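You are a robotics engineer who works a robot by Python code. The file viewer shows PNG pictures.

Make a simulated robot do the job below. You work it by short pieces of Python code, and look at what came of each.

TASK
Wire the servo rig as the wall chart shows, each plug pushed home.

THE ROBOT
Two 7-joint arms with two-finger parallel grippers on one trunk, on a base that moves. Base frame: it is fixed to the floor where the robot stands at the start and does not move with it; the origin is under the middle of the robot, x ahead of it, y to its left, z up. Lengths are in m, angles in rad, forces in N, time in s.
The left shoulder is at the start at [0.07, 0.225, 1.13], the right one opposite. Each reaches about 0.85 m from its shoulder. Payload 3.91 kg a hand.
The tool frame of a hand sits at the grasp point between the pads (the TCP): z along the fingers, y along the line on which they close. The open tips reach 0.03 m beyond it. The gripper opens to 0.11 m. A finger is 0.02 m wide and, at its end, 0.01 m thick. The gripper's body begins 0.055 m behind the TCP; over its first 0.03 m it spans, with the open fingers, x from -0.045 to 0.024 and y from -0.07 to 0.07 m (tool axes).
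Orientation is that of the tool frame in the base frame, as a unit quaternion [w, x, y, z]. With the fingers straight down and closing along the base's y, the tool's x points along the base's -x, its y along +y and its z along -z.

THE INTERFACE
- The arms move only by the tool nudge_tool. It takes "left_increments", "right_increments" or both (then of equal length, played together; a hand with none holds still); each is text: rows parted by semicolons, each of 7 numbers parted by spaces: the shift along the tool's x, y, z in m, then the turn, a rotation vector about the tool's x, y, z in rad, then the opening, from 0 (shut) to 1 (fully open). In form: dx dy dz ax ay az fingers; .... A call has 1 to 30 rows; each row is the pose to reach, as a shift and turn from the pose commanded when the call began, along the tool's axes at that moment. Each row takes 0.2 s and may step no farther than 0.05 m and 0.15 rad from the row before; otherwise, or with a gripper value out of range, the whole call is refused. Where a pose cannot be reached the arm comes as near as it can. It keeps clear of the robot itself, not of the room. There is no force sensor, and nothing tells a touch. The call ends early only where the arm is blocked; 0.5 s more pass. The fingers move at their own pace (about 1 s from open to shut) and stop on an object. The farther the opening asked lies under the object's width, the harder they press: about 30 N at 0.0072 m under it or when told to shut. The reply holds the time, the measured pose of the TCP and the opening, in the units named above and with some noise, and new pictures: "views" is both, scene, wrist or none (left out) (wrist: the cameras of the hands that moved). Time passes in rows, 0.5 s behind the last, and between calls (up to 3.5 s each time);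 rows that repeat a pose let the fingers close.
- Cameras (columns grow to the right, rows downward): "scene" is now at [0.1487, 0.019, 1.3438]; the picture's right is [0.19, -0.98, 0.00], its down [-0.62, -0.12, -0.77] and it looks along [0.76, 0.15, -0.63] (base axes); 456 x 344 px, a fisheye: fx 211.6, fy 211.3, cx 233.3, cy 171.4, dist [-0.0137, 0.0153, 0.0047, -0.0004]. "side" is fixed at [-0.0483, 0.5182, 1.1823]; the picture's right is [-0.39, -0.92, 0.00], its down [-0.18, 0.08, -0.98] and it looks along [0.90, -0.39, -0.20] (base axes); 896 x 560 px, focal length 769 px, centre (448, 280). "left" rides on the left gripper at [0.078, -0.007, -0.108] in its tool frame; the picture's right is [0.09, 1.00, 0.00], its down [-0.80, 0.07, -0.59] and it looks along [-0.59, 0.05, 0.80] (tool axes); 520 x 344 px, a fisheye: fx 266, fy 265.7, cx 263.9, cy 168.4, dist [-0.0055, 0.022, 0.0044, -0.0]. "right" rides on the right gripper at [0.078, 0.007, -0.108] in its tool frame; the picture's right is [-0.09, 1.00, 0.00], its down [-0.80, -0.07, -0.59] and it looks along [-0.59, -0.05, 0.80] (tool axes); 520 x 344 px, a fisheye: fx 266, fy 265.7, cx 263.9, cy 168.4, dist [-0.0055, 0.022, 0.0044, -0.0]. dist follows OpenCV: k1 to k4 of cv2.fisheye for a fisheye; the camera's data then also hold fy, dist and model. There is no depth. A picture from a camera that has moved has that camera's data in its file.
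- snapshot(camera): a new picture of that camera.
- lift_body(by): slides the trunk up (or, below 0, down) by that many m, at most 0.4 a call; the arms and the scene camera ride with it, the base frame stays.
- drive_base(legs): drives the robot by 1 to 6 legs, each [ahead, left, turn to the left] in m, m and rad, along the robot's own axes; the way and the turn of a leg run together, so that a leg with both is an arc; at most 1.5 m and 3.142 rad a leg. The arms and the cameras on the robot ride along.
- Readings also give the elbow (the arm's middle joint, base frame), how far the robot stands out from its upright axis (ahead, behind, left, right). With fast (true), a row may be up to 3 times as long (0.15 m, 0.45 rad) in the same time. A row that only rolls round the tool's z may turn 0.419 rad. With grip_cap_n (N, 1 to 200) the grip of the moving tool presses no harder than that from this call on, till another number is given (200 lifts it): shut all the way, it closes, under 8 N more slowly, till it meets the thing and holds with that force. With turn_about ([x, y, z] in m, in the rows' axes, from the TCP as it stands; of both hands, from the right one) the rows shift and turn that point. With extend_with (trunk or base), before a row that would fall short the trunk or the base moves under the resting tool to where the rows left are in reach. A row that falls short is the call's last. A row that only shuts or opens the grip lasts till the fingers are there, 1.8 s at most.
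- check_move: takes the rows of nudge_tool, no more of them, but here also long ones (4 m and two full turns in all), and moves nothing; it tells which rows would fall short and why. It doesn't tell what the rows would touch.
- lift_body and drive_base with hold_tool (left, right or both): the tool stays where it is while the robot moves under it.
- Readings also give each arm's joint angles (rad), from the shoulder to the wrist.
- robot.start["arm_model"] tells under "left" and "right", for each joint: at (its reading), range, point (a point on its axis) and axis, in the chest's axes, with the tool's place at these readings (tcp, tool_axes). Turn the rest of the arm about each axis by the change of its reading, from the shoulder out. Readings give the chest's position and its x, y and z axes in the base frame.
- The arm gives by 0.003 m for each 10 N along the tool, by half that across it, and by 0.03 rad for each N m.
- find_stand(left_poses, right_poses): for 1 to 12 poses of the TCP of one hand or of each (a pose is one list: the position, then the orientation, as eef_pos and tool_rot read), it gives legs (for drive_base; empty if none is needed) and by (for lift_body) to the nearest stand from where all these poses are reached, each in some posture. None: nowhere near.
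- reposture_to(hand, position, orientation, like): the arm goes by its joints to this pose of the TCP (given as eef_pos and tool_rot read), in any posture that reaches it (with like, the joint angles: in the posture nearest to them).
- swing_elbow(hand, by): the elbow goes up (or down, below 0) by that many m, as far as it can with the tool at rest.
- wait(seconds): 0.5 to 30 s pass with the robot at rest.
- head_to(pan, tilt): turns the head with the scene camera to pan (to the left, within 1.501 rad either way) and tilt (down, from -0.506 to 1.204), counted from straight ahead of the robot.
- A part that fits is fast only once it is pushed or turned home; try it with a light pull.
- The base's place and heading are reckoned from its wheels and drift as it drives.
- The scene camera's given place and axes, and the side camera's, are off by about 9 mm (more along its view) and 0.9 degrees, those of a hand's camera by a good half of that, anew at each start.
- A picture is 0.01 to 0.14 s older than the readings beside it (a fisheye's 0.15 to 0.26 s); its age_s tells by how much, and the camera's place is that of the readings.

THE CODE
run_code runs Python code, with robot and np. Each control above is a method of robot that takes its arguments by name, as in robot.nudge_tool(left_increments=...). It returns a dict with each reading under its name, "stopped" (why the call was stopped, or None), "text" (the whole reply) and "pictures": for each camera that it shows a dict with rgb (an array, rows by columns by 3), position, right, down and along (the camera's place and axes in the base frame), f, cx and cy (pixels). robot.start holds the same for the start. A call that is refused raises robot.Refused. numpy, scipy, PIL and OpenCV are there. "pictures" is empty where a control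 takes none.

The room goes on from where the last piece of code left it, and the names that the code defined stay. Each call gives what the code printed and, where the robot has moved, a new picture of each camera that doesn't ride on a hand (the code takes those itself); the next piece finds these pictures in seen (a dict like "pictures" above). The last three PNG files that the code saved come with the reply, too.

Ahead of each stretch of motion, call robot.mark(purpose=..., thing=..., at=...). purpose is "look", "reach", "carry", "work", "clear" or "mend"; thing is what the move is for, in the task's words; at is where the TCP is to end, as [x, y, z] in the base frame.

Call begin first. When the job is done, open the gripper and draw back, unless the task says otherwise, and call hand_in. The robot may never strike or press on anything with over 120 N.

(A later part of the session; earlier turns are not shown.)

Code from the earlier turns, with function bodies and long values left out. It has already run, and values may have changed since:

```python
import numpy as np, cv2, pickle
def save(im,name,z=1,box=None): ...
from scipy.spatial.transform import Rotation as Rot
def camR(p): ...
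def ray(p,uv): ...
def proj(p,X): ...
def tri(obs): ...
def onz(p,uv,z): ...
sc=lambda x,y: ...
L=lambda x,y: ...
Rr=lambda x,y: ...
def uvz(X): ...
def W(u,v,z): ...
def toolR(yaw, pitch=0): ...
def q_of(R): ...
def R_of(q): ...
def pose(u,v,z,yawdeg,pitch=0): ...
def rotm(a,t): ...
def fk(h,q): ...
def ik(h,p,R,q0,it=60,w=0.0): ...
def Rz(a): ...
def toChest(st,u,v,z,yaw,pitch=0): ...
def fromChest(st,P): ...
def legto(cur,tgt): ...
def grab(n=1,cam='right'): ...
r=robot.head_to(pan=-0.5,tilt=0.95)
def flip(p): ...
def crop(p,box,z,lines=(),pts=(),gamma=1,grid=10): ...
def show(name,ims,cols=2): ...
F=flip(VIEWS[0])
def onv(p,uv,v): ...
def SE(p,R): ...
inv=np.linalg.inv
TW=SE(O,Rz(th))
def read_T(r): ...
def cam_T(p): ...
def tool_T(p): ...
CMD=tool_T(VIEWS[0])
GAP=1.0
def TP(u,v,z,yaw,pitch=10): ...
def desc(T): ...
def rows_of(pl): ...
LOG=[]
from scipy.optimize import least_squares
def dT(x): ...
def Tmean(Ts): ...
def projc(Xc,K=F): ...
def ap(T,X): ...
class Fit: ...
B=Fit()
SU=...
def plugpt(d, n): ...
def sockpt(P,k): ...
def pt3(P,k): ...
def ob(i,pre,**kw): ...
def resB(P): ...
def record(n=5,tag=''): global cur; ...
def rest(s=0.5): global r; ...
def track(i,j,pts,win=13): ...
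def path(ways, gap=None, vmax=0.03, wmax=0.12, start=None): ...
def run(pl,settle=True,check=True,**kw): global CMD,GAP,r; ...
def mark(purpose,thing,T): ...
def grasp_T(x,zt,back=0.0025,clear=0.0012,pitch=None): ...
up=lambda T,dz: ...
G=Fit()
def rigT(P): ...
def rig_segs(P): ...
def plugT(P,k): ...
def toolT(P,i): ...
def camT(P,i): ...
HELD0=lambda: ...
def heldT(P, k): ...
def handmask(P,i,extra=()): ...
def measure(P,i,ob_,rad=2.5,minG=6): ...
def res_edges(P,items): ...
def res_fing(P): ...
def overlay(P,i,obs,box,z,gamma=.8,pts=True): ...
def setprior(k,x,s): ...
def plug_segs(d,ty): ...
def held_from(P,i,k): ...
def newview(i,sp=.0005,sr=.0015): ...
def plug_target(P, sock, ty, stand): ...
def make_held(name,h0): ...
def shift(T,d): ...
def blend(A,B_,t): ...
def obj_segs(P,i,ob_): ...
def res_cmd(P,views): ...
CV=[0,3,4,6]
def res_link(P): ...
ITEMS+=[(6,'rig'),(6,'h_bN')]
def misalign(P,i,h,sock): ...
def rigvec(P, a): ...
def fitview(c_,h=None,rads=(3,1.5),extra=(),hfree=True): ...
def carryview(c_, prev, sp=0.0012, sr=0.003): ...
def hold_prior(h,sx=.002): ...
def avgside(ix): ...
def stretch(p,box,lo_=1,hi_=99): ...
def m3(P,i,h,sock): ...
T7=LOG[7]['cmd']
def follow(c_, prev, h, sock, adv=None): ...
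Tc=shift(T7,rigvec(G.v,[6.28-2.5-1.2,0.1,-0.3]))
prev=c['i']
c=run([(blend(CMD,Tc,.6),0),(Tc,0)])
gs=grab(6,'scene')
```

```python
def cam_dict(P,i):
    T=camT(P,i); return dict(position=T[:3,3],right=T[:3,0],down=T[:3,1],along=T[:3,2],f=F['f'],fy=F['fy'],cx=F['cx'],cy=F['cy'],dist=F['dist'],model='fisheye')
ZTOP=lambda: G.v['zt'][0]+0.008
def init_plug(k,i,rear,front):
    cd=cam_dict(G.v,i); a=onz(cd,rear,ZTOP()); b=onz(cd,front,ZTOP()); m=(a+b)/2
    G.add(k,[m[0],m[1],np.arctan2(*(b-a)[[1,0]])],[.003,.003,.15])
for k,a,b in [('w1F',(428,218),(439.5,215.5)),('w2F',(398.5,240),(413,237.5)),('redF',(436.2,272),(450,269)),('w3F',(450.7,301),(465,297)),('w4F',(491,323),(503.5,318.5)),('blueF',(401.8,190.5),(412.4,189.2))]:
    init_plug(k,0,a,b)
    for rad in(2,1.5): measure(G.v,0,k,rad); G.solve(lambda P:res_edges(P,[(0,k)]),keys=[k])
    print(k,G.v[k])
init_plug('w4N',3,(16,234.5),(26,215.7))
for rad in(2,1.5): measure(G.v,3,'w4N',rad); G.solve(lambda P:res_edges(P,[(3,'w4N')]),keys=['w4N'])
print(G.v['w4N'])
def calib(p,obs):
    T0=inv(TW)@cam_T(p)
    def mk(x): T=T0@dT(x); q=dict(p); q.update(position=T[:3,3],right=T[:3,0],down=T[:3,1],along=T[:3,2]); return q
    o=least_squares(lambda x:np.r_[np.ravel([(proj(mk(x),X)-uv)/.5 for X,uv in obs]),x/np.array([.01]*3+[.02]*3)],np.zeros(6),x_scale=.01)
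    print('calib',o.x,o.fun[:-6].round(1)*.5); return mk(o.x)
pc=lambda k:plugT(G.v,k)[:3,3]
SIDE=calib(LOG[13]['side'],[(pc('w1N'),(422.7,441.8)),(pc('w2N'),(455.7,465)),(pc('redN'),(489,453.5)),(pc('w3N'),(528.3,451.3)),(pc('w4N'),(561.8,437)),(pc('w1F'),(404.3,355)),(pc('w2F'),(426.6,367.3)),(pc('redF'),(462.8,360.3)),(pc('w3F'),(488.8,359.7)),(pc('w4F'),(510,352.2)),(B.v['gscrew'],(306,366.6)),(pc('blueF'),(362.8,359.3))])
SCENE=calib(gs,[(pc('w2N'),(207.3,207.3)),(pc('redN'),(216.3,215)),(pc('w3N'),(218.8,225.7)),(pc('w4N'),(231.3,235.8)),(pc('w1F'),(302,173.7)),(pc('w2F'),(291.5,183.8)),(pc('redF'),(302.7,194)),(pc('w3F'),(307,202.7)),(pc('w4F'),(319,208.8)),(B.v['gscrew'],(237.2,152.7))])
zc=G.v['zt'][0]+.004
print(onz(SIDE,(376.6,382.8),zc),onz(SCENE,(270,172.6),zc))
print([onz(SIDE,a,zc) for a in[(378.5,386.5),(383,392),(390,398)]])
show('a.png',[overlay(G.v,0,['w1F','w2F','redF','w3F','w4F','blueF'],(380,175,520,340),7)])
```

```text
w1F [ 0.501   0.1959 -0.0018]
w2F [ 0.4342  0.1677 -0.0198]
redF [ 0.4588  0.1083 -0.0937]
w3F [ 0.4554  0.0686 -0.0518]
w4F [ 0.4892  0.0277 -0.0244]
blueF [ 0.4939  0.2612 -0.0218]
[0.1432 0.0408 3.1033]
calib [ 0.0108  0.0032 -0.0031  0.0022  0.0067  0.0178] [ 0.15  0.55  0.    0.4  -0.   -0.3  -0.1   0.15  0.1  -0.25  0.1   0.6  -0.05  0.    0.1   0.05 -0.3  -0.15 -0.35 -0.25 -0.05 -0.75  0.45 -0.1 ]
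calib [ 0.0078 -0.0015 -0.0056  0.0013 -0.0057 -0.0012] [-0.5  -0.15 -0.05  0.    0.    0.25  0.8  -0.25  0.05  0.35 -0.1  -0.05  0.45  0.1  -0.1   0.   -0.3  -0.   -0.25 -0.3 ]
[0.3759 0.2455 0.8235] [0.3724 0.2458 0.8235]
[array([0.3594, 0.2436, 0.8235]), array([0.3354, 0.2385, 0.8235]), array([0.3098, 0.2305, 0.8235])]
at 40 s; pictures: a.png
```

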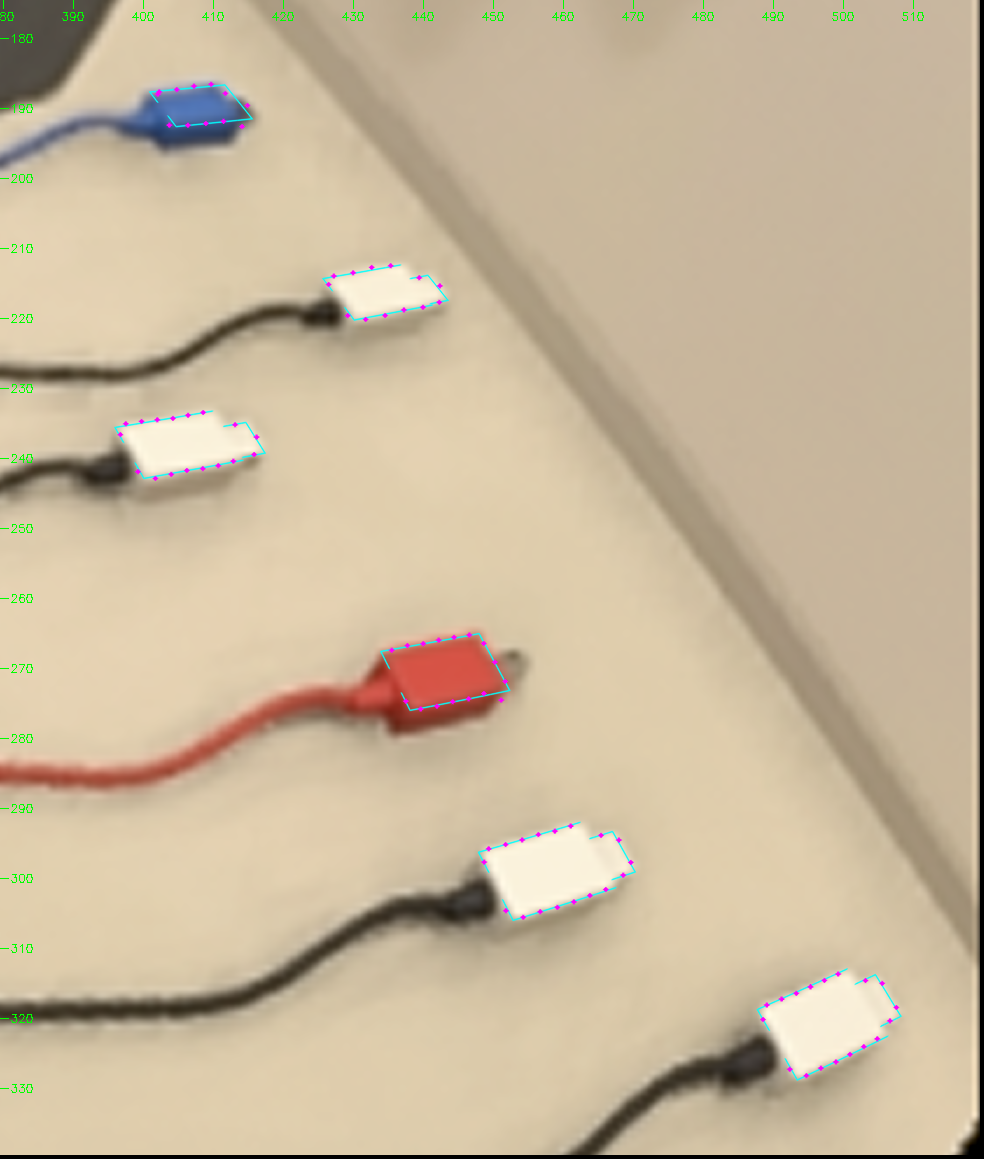

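```python
PLUGGED=['s_PC_DATA']
EO=np.array([0.0008,0.0005,-0.0008])     # commanded minus true place
def neutral(P,i,cmd):  # command under which the arm bears no load at picture i
    return cmd
def release_and_hover(thing_old,thing_new,k,relax,open_mm=22,lift=0.028,hover=0.016,gap=0.28,mid=None):
    Tn=shift(CMD,rigvec(G.v,[relax,0,0]))
    Tg=grasp_T(G.v[k],G.v['zt'][0]); Th=shift(up(Tg,hover),EO)
    w1=shift(Tn,rigvec(G.v,[-2,0,14]))
    mark('clear',thing_old,w1)
    global r,GAP
    pl=[(Tn,open_mm/110)]; run_only(pl,check=False)
    mark('reach',thing_new,Tg)
    w2=blend(Tn,Th,.12); w2[2,3]=Tn[2,3]+lift; w2[1,3]=min(w2[1,3],Tn[1,3]-0.02)
    w3=blend(Tn,Th,.85); w3[2,3]=max(Th[2,3]+0.025,Tn[2,3]+0.005 if mid is None else mid)
    pl=path([w1,w2,w3,Th],gap=[open_mm/110,open_mm/110,gap,gap],vmax=[.012,.025,.035,.02])
    return run(pl)
def run_only(pl,check=True,**kw):
    global CMD,GAP,r
    tx=rows_of(pl)
    if check:
        c_=robot.check_move(right_increments=tx)
        if c_['text']!='every row is in reach': print(c_['text']); raise RuntimeError('falls short')
    r=robot.nudge_tool(right_increments=tx,**kw); CMD,GAP=pl[-1]
    if r['stopped'] or 'short' in r['text']: print('!!',r['text']); record(); raise RuntimeError('stopped')
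G.add('blueF',[0.374,0.2455,np.radians(7)],[.004,.003,.2])
# relax the pull first, so that the row that opens the fingers does nothing else
Tn=shift(CMD,rigvec(G.v,[1.2,0,0])); run_only([(Tn,0),(Tn,0.2)],check=False); print(r['right_finger_gap'],r['time'])
def leave_and_hover(thing_new,k,lift=0.028,hover=0.016,gap=0.28,mid=None):
    Tn=CMD.copy(); Tg=grasp_T(G.v[k],G.v['zt'][0]); Th=shift(up(Tg,hover),EO)
    w1=shift(Tn,rigvec(G.v,[-2,0,14])); mark('reach',thing_new,Tg)
    w2=blend(Tn,Th,.1); w2[2,3]=Tn[2,3]+lift; w2[1,3]=min(w2[1,3],Tn[1,3]-0.02)
    w3=blend(Tn,Th,.9); w3[2,3]=max(Th[2,3]+0.025,Tn[2,3]+0.005) if mid is None else mid
    return run(path([w1,w2,w3,Th],gap=[GAP,GAP,gap,gap],vmax=[.012,.025,.035,.02]))
c=leave_and_hover('blue DATA cable, right plug','blueF'); c['occ']=list(PLUGGED); newview(c['i'])
show('a.png',[overlay(G.v,c['i'],['rig','blueF'],(0,110,520,344),3)])
```

```text
0.022 41.8
#14 t=46.1 cmd [369.49 245.35 866.89   7.     6.     0.  ] 
   cam [369.37 245.27 866.74   7.14   5.87   0.07] 
   rd  [368.97 245.09 866.4    7.03   5.86  -0.  ] gap 0.0311 elbow [ 0.31 -0.09  1.05] q [ 0.28  0.19  0.08  1.33  1.02 -1.64  0.49] chest z 1.3292
at 46 s; pictures: scene, side, a.png
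```

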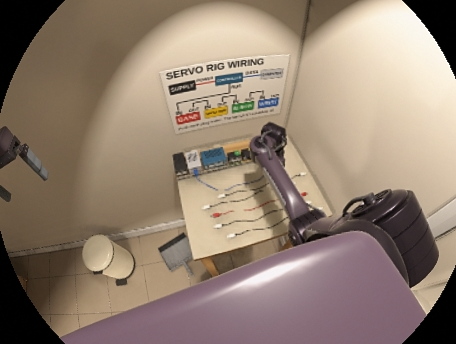

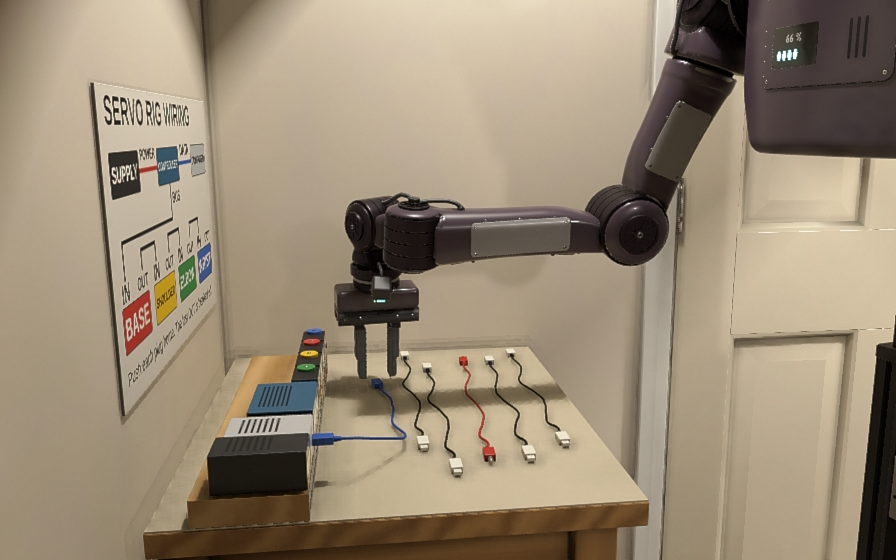

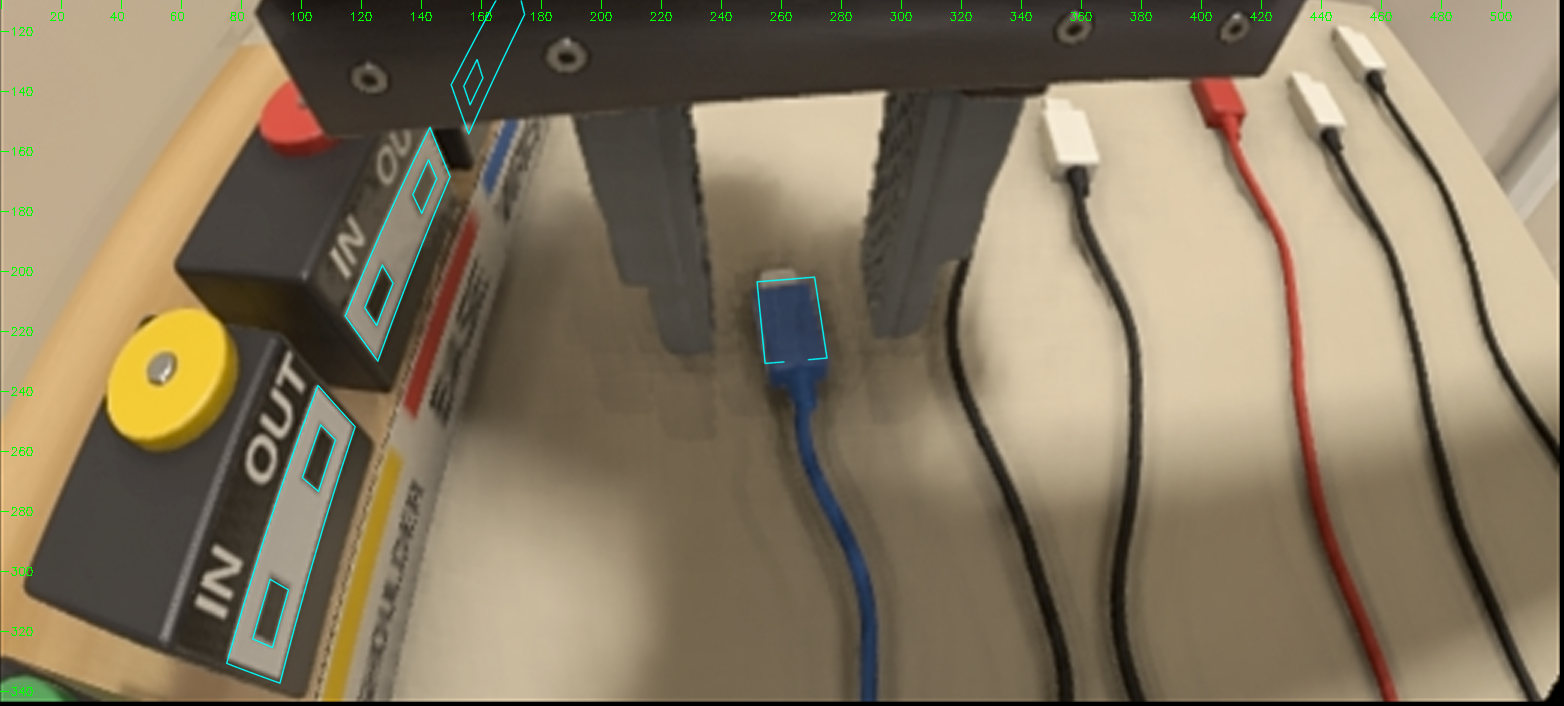

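```python
i=14
G.v['blueF']+=[-0.0015,0,0.02]
print(fitview(c,None,rads=(3,2,1.5),extra=['blueF']))
for k in ['w2F','w3F']: G.pr[k]=(G.v[k].copy(),np.array([.01,.01,.2]))
ITEMS+=[(14,'rig'),(14,'blueF'),(14,'w2F'),(14,'w3F'),(0,'w2F'),(0,'w3F')]; CV.append(14)
GK=['mount','zt','rig','dim_w','dim_b','dim_r','fing','sd_w','sd_b','sd_r','plate','W_OUT','E']+list(SU)
def globalfit(new=(),rad=1.5):
    for it in new: measure(G.v,*it,rad=rad)
    keys=GK+sorted({'v%d'%it[0] for it in ITEMS}|{it[1] for it in ITEMS if it[1]!='rig'})
    e=G.solve(lambda P:np.r_[res_edges(P,ITEMS),res_fing(P),res_cmd(P,CV),res_link(P)],keys=keys,nfev=6); print('global rms',np.sqrt(np.mean(e**2)).round(3),'mount',(G.v['mount']*1000).round(2),'zt',G.v['zt'],'rig',G.v['rig'],'E',(G.v['E']*1000).round(2))
G.add('h_bN',G.v['h_bN'],[.002,.0002,.002,.008,.03,.008])
globalfit(ITEMS[-6:],2.0); globalfit(ITEMS[-6:])
print(G.v['blueF'],{k:round(G.v[k][0]*1000,2) for k in SU}); print(res_cmd(G.v,CV).reshape(-1,6))
for j in(11,13): G.solve(lambda P:res_edges(P,[(j,'rig')]),keys=['v%d'%j]); print(misalign(G.v,j,'h_bN','PC_DATA'))
show('a.png',[overlay(G.v,14,['blueF'],(235,190,295,255),12),overlay(G.v,14,['rig'],(60,150,160,344),5)])
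```

```text
(np.float64(1.0150865981681574), 178)
global rms 0.698 mount [ 3.77  2.15 -5.81 -4.04  5.82  4.02] zt [0.8193] rig [ 0.3204 -0.0179  0.8649] E [-0.65 -0.51  0.63 -0.37  0.75 -0.51]
global rms 0.697 mount [ 3.78  2.15 -5.81 -4.04  5.79  4.04] zt [0.8193] rig [ 0.3204 -0.0179  0.8649] E [-0.65 -0.51  0.63 -0.38  0.74 -0.51]
[0.3724 0.2456 0.2093] {'SUP': np.float64(27.31), 'PC_DATA': np.float64(83.1), 'C_POW': np.float64(133.17), 'C_DATA': np.float64(165.02), 'C_BUS': np.float64(196.95), 'E_IN': np.float64(232.91), 'E_OUT': np.float64(259.01), 'S_IN': np.float64(291.79), 'S_OUT': np.float64(317.66), 'B_IN': np.float64(350.35), 'B_OUT': np.float64(377.11), 'W_IN': np.float64(409.2)}
[[-0.1087  0.3693 -0.1022  0.6383 -0.0077  0.5399]
 [ 0.1097 -0.7218  0.1664 -0.213   0.4178 -0.0586]
 [-0.1932  0.4584 -0.1799  0.0974  0.0809 -0.6329]
 [-0.0272 -0.2837  1.0573 -0.5075 -1.7092 -0.5073]
 [ 0.1208  0.0732 -0.7783 -0.0493  1.0222  0.5926]]
[ 6.4   0.07 -0.32 -0.04  0.43 -0.3 ]
[ 6.41  0.07 -0.27  0.03 -0.27 -0.36]
at 46 s; pictures: a.png
```

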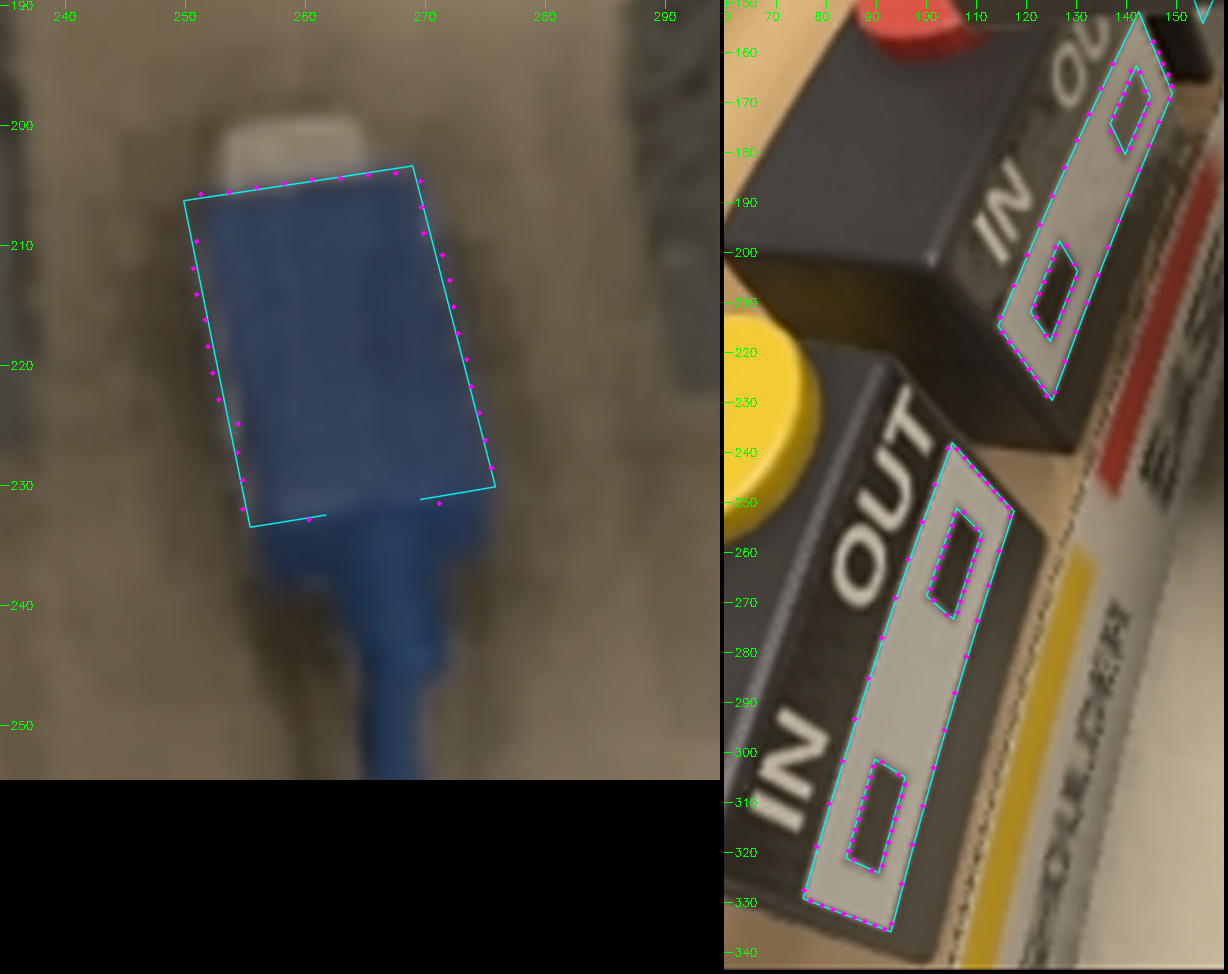

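```python
def grip(k,h,thing,others=(),back=0.0025):
    i0=cur['i']; off=CMD[:3,3]-toolT(G.v,i0)[:3,3]
    Tg=shift(grasp_T(G.v[k],G.v['zt'][0],back=back),off); mark('reach',thing,Tg)
    w=up(blend(CMD,Tg,1.0),0.008)
    run_only(path([w,Tg],vmax=0.008))
    c_=run([(CMD,0.0)],check=False); i=c_['i']; c_['occ']=list(PLUGGED); carryview(c_,i0)
    its=[(i,'rig')]+[(i,o) for o in others]
    for rad in(2.5,1.5):
        for it in its: measure(G.v,*it,rad=rad)
        Tp=shift(c_['cmd'],-off)
        e=G.solve(lambda P:np.r_[res_edges(P,its),(toolT(P,i)[:3,3]-Tp[:3,3])/.0003],keys=['v%d'%i],nfev=10)
    h0=held_from(G.v,i,k); print('   tool',desc(toolT(G.v,i)),'n',len(e),'plug in tool',(h0*1000).round(2))
    h0[1]=0; h0[3]=0; h0[5]=0; G.add(h,h0,[.001,.0002,.0001,.004,.004,.006]); measure(G.v,i,h,1.5); G.solve(lambda P:res_edges(P,[(i,h)]),keys=[h]); print('   held',(G.v[h]*1000).round(2))
    G.add(h,G.v[h].copy(),[.0004,.0002,.0001,.004,.004,.006])
    return c_
AIM=np.array([0,0.07,-0.3])    # where the first plug sat when home (in, left, up; mm)
def carry(h,sock,thing,stand=6,lift=0.035,via=None,top=None):
    Tt=shift(plug_target(G.v,sock,h[2],stand/1000)@inv(heldT(G.v,h)),rigvec(G.v,AIM)); Tc=shift(Tt,-G.v['E'][:3]+np.array([0,0,-0.0003])); mark('carry',thing,Tt)
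    w1=up(blend(CMD,Tc,0.08),lift-0.08*(Tc[2,3]-CMD[2,3])); w3=shift(Tc,rigvec(G.v,[-14,0,0]))
    ws=[w1]+(via(CMD,Tc) if via else [])+[w3,Tc]
    c_=run(path(ws,vmax=[.018]+[.028]*(len(ws)-2)+[.01])); c_['occ']=[h]+list(PLUGGED); newview(c_['i'])
    f_=fitview(c_,None,rads=(3,2,1.5)); f2=fitview(c_,h,rads=(1.2,)); m=misalign(G.v,c_['i'],h,sock)
    print('   fit',np.round(f2,2),'held',(G.v[h]*1000).round(2),'\n   nose (in,left,up; roll,pitch,yaw)',m)
    return c_,m
def sidebox(c_,w=40,hh=42):
    q=proj(SIDE,ap(c_['Tm'],[0,0,0.028])); return (q[0]-w,q[1]-hh,q[0]+w,q[1]+hh)
def look(c_,obs,name='a.png'):
    show(name,[overlay(G.v,c_['i'],obs,(100,135,420,300),5)],1)
    show('b.png',[crop(c_,(225,155,305,240),10,gamma=.6),crop(c_['side'],sidebox(c_),10,gamma=.7)])
c=grip('blueF','h_bF','blue DATA cable, right plug',others=['w2F'])
show('c.png',[overlay(G.v,c['i'],['h_bF'],(225,155,305,240),8,gamma=.6),crop(c['side'],sidebox(c),8,gamma=.7)])
assert 0.010<c['gap']<0.014
def via(A,Bq):
    w=blend(A,Bq,.55); w[2,3]=Bq[2,3]+0.004; w[1,3]=0.265; return [w]
c,m=carry('h_bF','C_DATA','blue DATA cable, right plug',via=via); look(c,['rig','h_bF'])
```

```text
#15 t=48.7 cmd [367.78 244.92 851.38  11.99   6.    -0.  ] 
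   cam [369.24 244.42 851.74  11.93   5.85  -0.16] 
   rd  [367.24 244.59 851.    11.84   5.75  -0.25] gap 0.0118 elbow [ 0.29 -0.09  1.05] q [ 0.27  0.14  0.13  1.3   0.95 -1.57  0.43] chest z 1.3292
   tool [367.88 244.66 851.73  11.92   5.81  -0.22] n 157 plug in tool [-1.74  0.05 28.76  3.83 -3.36  1.17]
   held [-2.1   0.   28.75 -0.3  -3.91  0.87]
#16 t=52.7 cmd [165.1  294.28 892.06  88.92   5.78   0.02] 
   cam [163.67 294.17 891.98  88.85   5.91   0.22] 
   rd  [162.32 293.97 891.8   88.88   5.96   0.16] gap 0.0118 elbow [ 0.24 -0.08  1.06] q [ 0.36 -0.   -0.13  1.34  0.45 -1.6  -0.12] chest z 1.3305
   fit [  0.75 269.  ] held [-2.09  0.   28.76 -0.49 -3.85  1.42] 
   nose (in,left,up; roll,pitch,yaw) [-6.08  0.35 -0.45  0.12 -0.14 -0.08]
at 53 s; pictures: scene, side, c.png, a.png, b.png
```

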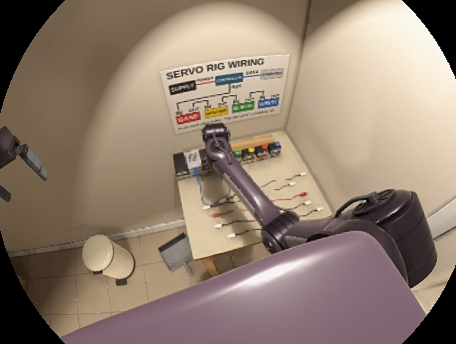

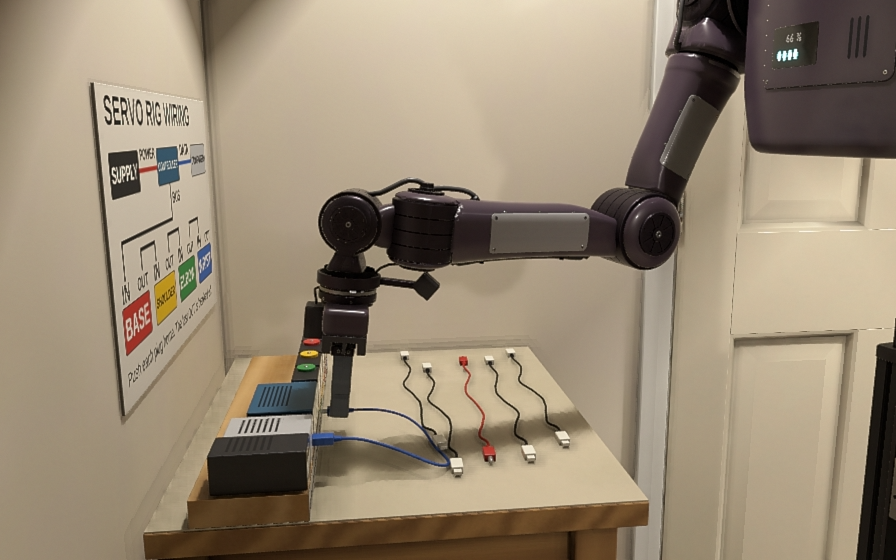

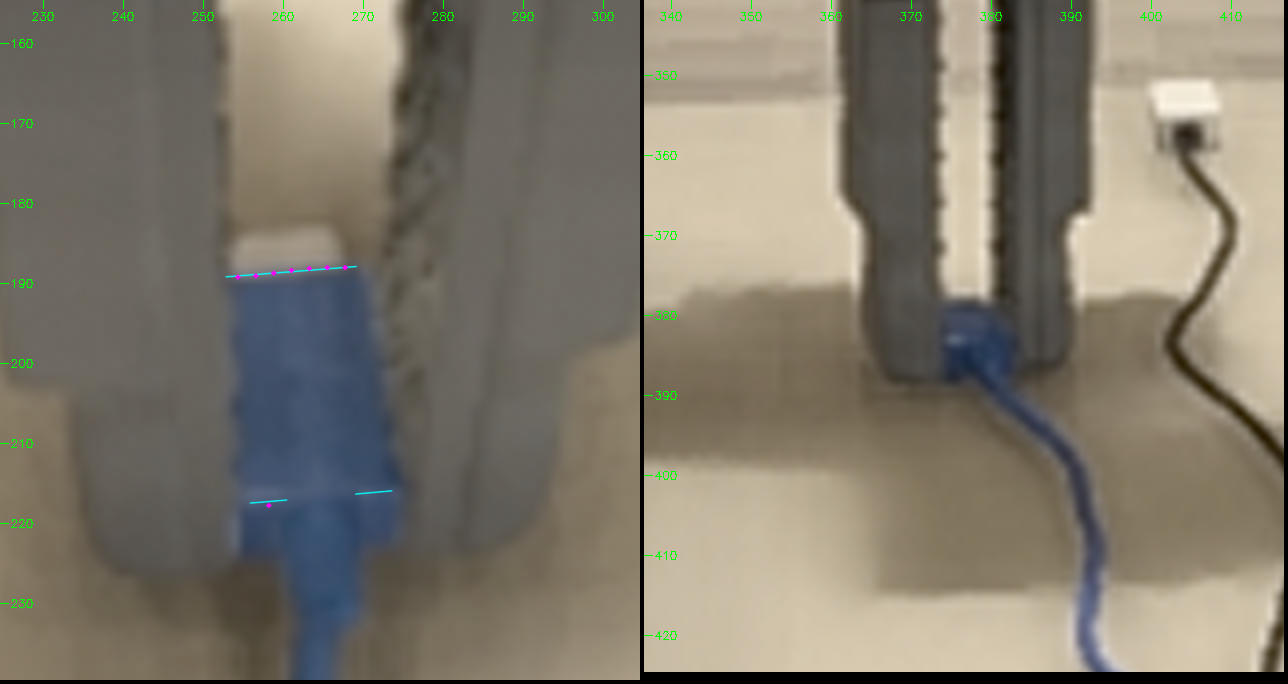

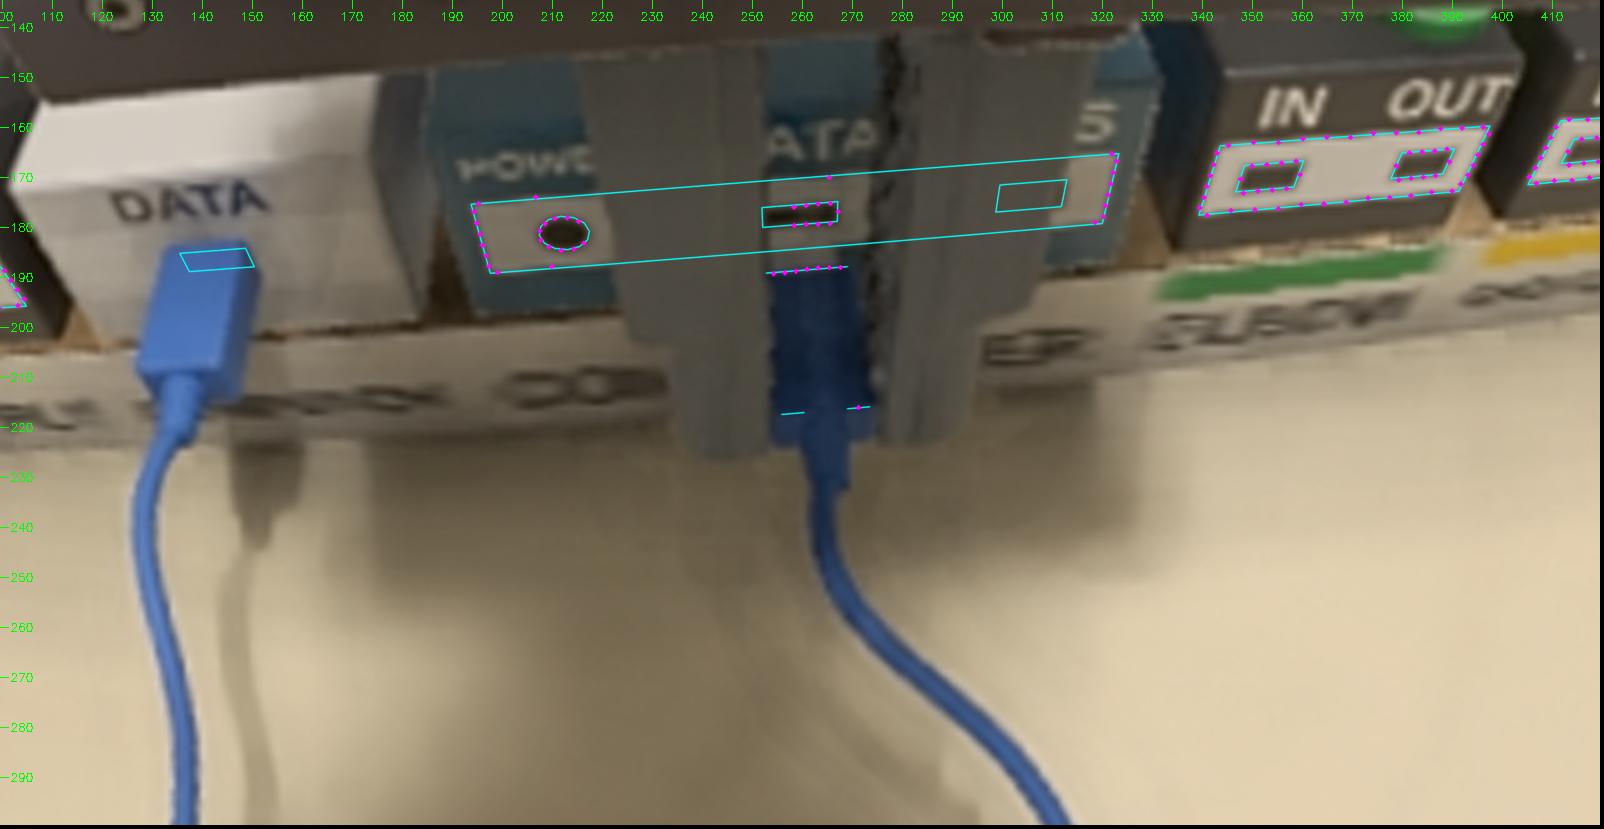

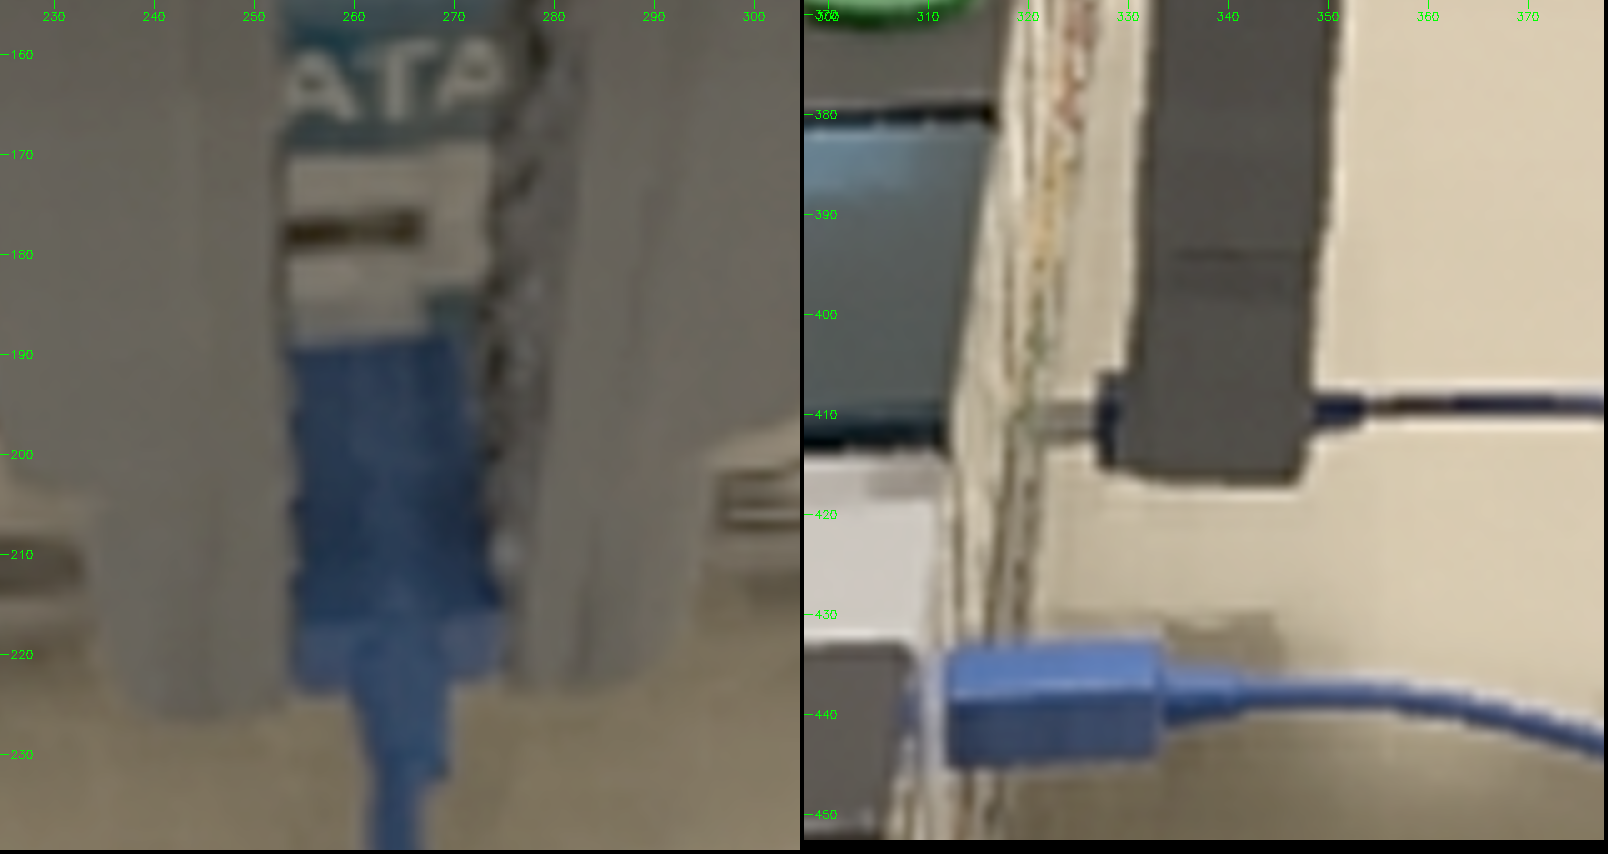

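```python
class Ins:
    def __init__(s,c_,m,h,sock,thing):
        s.h,s.sock,s.thing=h,sock,thing; s.i=c_['i']
        s.T0=shift(c_['cmd'],rigvec(G.v,[-m[0],AIM[1]-m[1],AIM[2]-m[2]])); s.at=m[0]; s.m=m
    def T(s,a,dl=0,du=0): return shift(s.T0,rigvec(G.v,[a,dl,du]))
    def go(s,seq,adv=None,dl=0,du=0,purpose='work'):
        mark(purpose,s.thing,s.T(seq[-1],dl,du))
        c_=run([(s.T(a,dl,du),0) for a in seq],check=False); c_['occ']=list(PLUGGED)
        s.m=follow(c_,s.i,s.h,s.sock,adv=adv); s.i=c_['i']; s.at=seq[-1]; print('   commanded in',s.at,'lag',round(s.at-s.m[0],2)); return c_
    def release(s,open_mm=22):
        Tn=s.T(s.m[0]); mark('clear',s.thing,Tn); run_only([(Tn,0),(Tn,open_mm/110)],check=False); PLUGGED.append('s_'+s.sock); print('   gap',r['right_finger_gap'])
I=Ins(c,m,'h_bF','C_DATA','blue DATA plug into the controller')
c=I.go([-2.5,0,2,4,6],adv=8.8)
if I.m[0]>2.0: c=I.go([8,10,12],adv=6.3-I.m[0])
look(c,['rig','h_bF'])
```

```text
#17 t=54.5 cmd [165.6  306.36 892.21  88.92   5.78   0.02] 
   cam [165.54 302.89 893.08  88.81   5.51   0.13] 
   rd  [164.32 301.51 892.6   88.72   5.55   0.19] gap 0.0118 elbow [ 0.24 -0.06  1.06] q [ 0.4  -0.01 -0.11  1.28  0.43 -1.59 -0.12] chest z 1.3312
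   fit [  0.81 249.  ] nose (in,left,up; roll,pitch,yaw) [ 2.73 -0.16 -0.27  0.13  0.29 -0.12]
   commanded in 6 lag 3.27
#18 t=55.8 cmd [165.71 312.36 892.21  88.92   5.78   0.02] 
   cam [165.24 306.74 892.13  88.92   5.09   0.17] 
   rd  [164.62 305.55 894.1   88.82   5.13   0.2 ] gap 0.0118 elbow [ 0.23 -0.06  1.06] q [ 0.42 -0.01 -0.1   1.25  0.43 -1.59 -0.13] chest z 1.3296
   fit [  0.86 252.  ] nose (in,left,up; roll,pitch,yaw) [ 6.39 -0.22 -0.31  0.16  0.69 -0.11]
   commanded in 12 lag 5.61
at 56 s; pictures: scene, side, a.png, b.png
```

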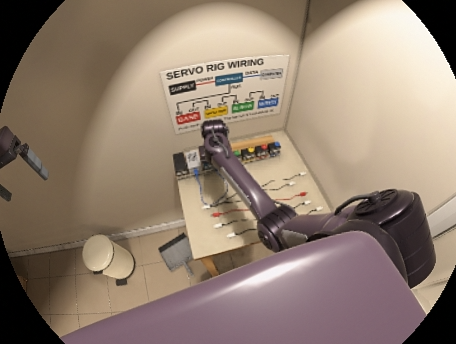

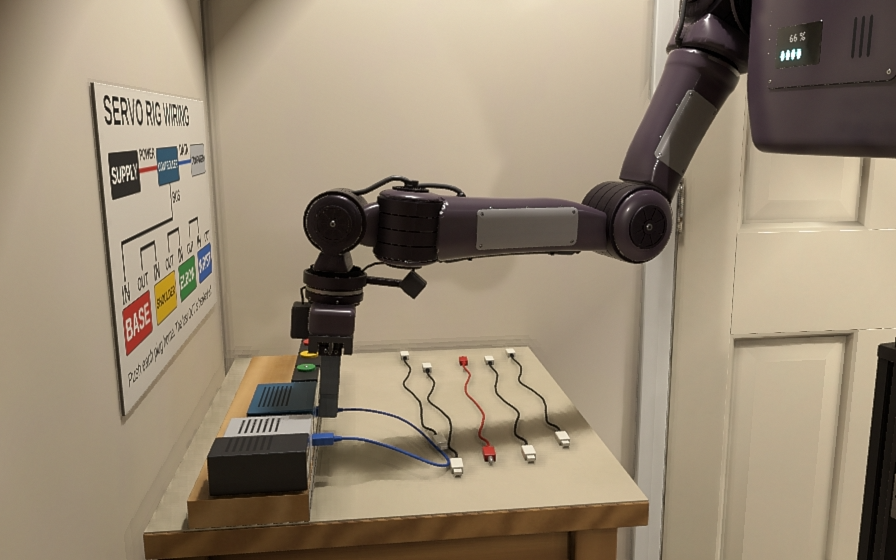

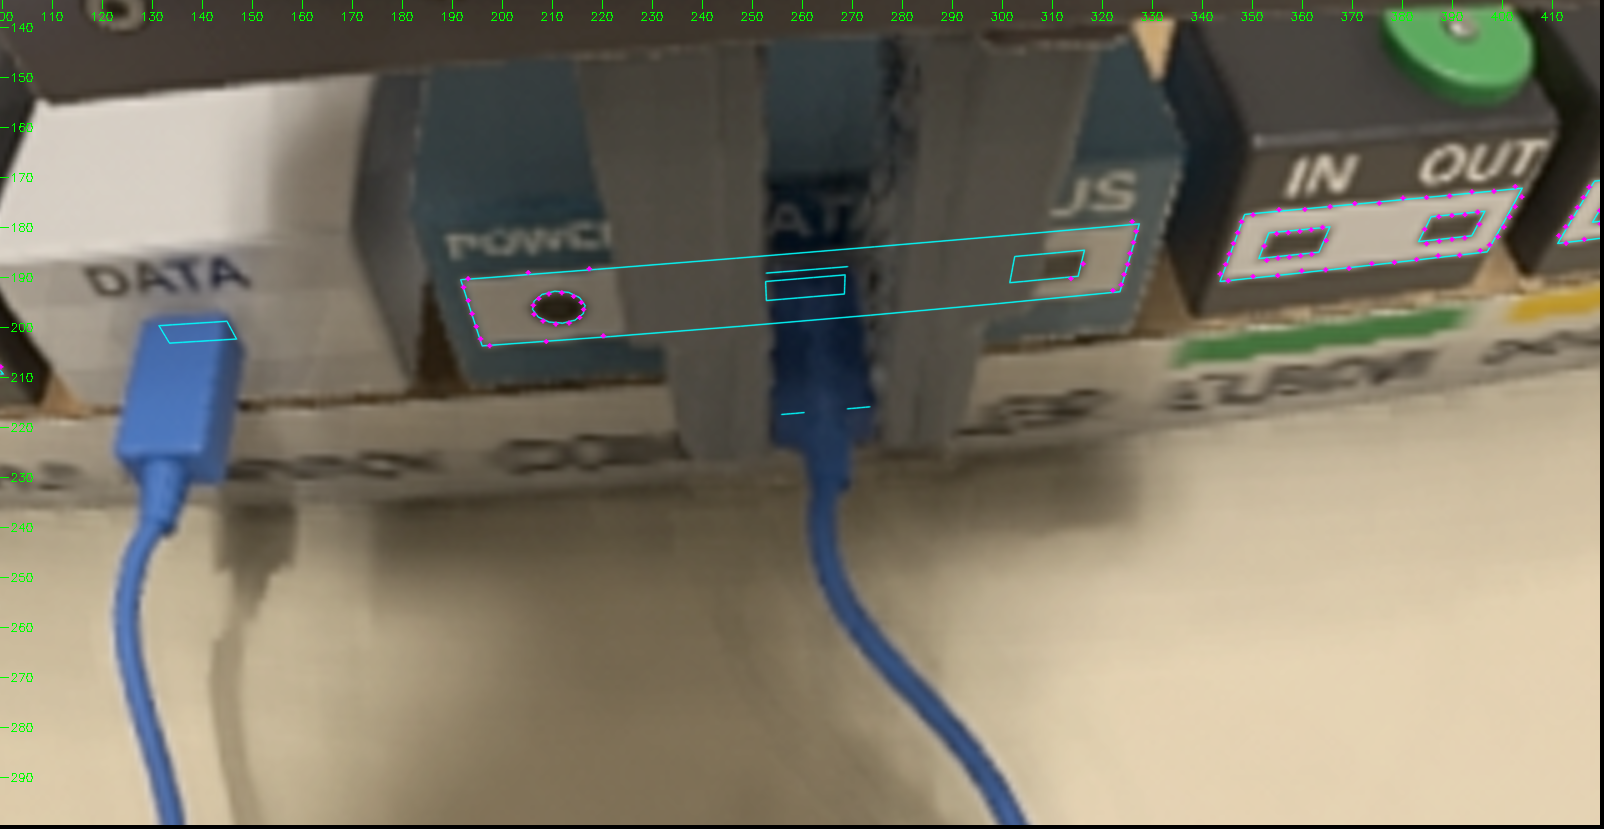

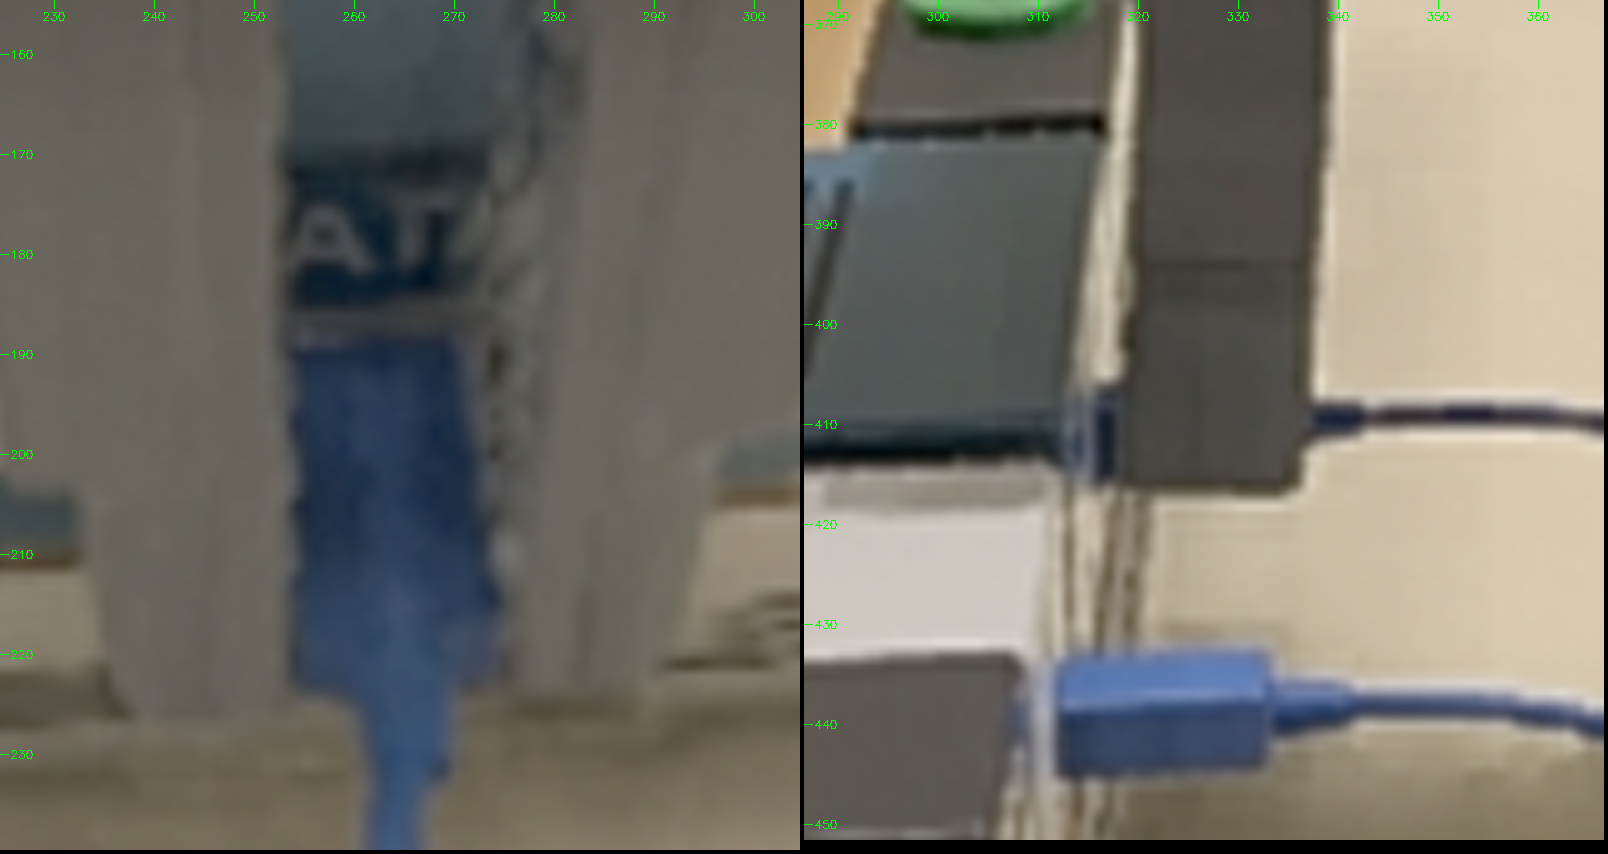

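```python
c=I.go([8,I.m[0]-1.2],adv=0)
gs=grab(6,'scene'); show('a.png',[crop(gs,(185,165,265,235),10),crop(c['side'],(390,410,500,485),8)],2)
show('b.png',[crop(c,(0,140,520,344),3,grid=20)])
```

```text
#19 t=57.0 cmd [165.58 305.55 892.21  88.92   5.78   0.02] 
   cam [164.48 306.4  892.2   88.97   6.11   0.09] 
   rd  [164.56 305.01 893.9   88.72   6.05   0.1 ] gap 0.0118 elbow [ 0.24 -0.06  1.06] q [ 0.4  -0.01 -0.11  1.29  0.43 -1.58 -0.12] chest z 1.3303
   fit [  0.83 254.  ] nose (in,left,up; roll,pitch,yaw) [ 6.34 -0.21 -0.21  0.08 -0.29 -0.1 ]
   commanded in 5.1899999999999995 lag -1.15
at 57 s; pictures: scene, side, a.png, b.png
```

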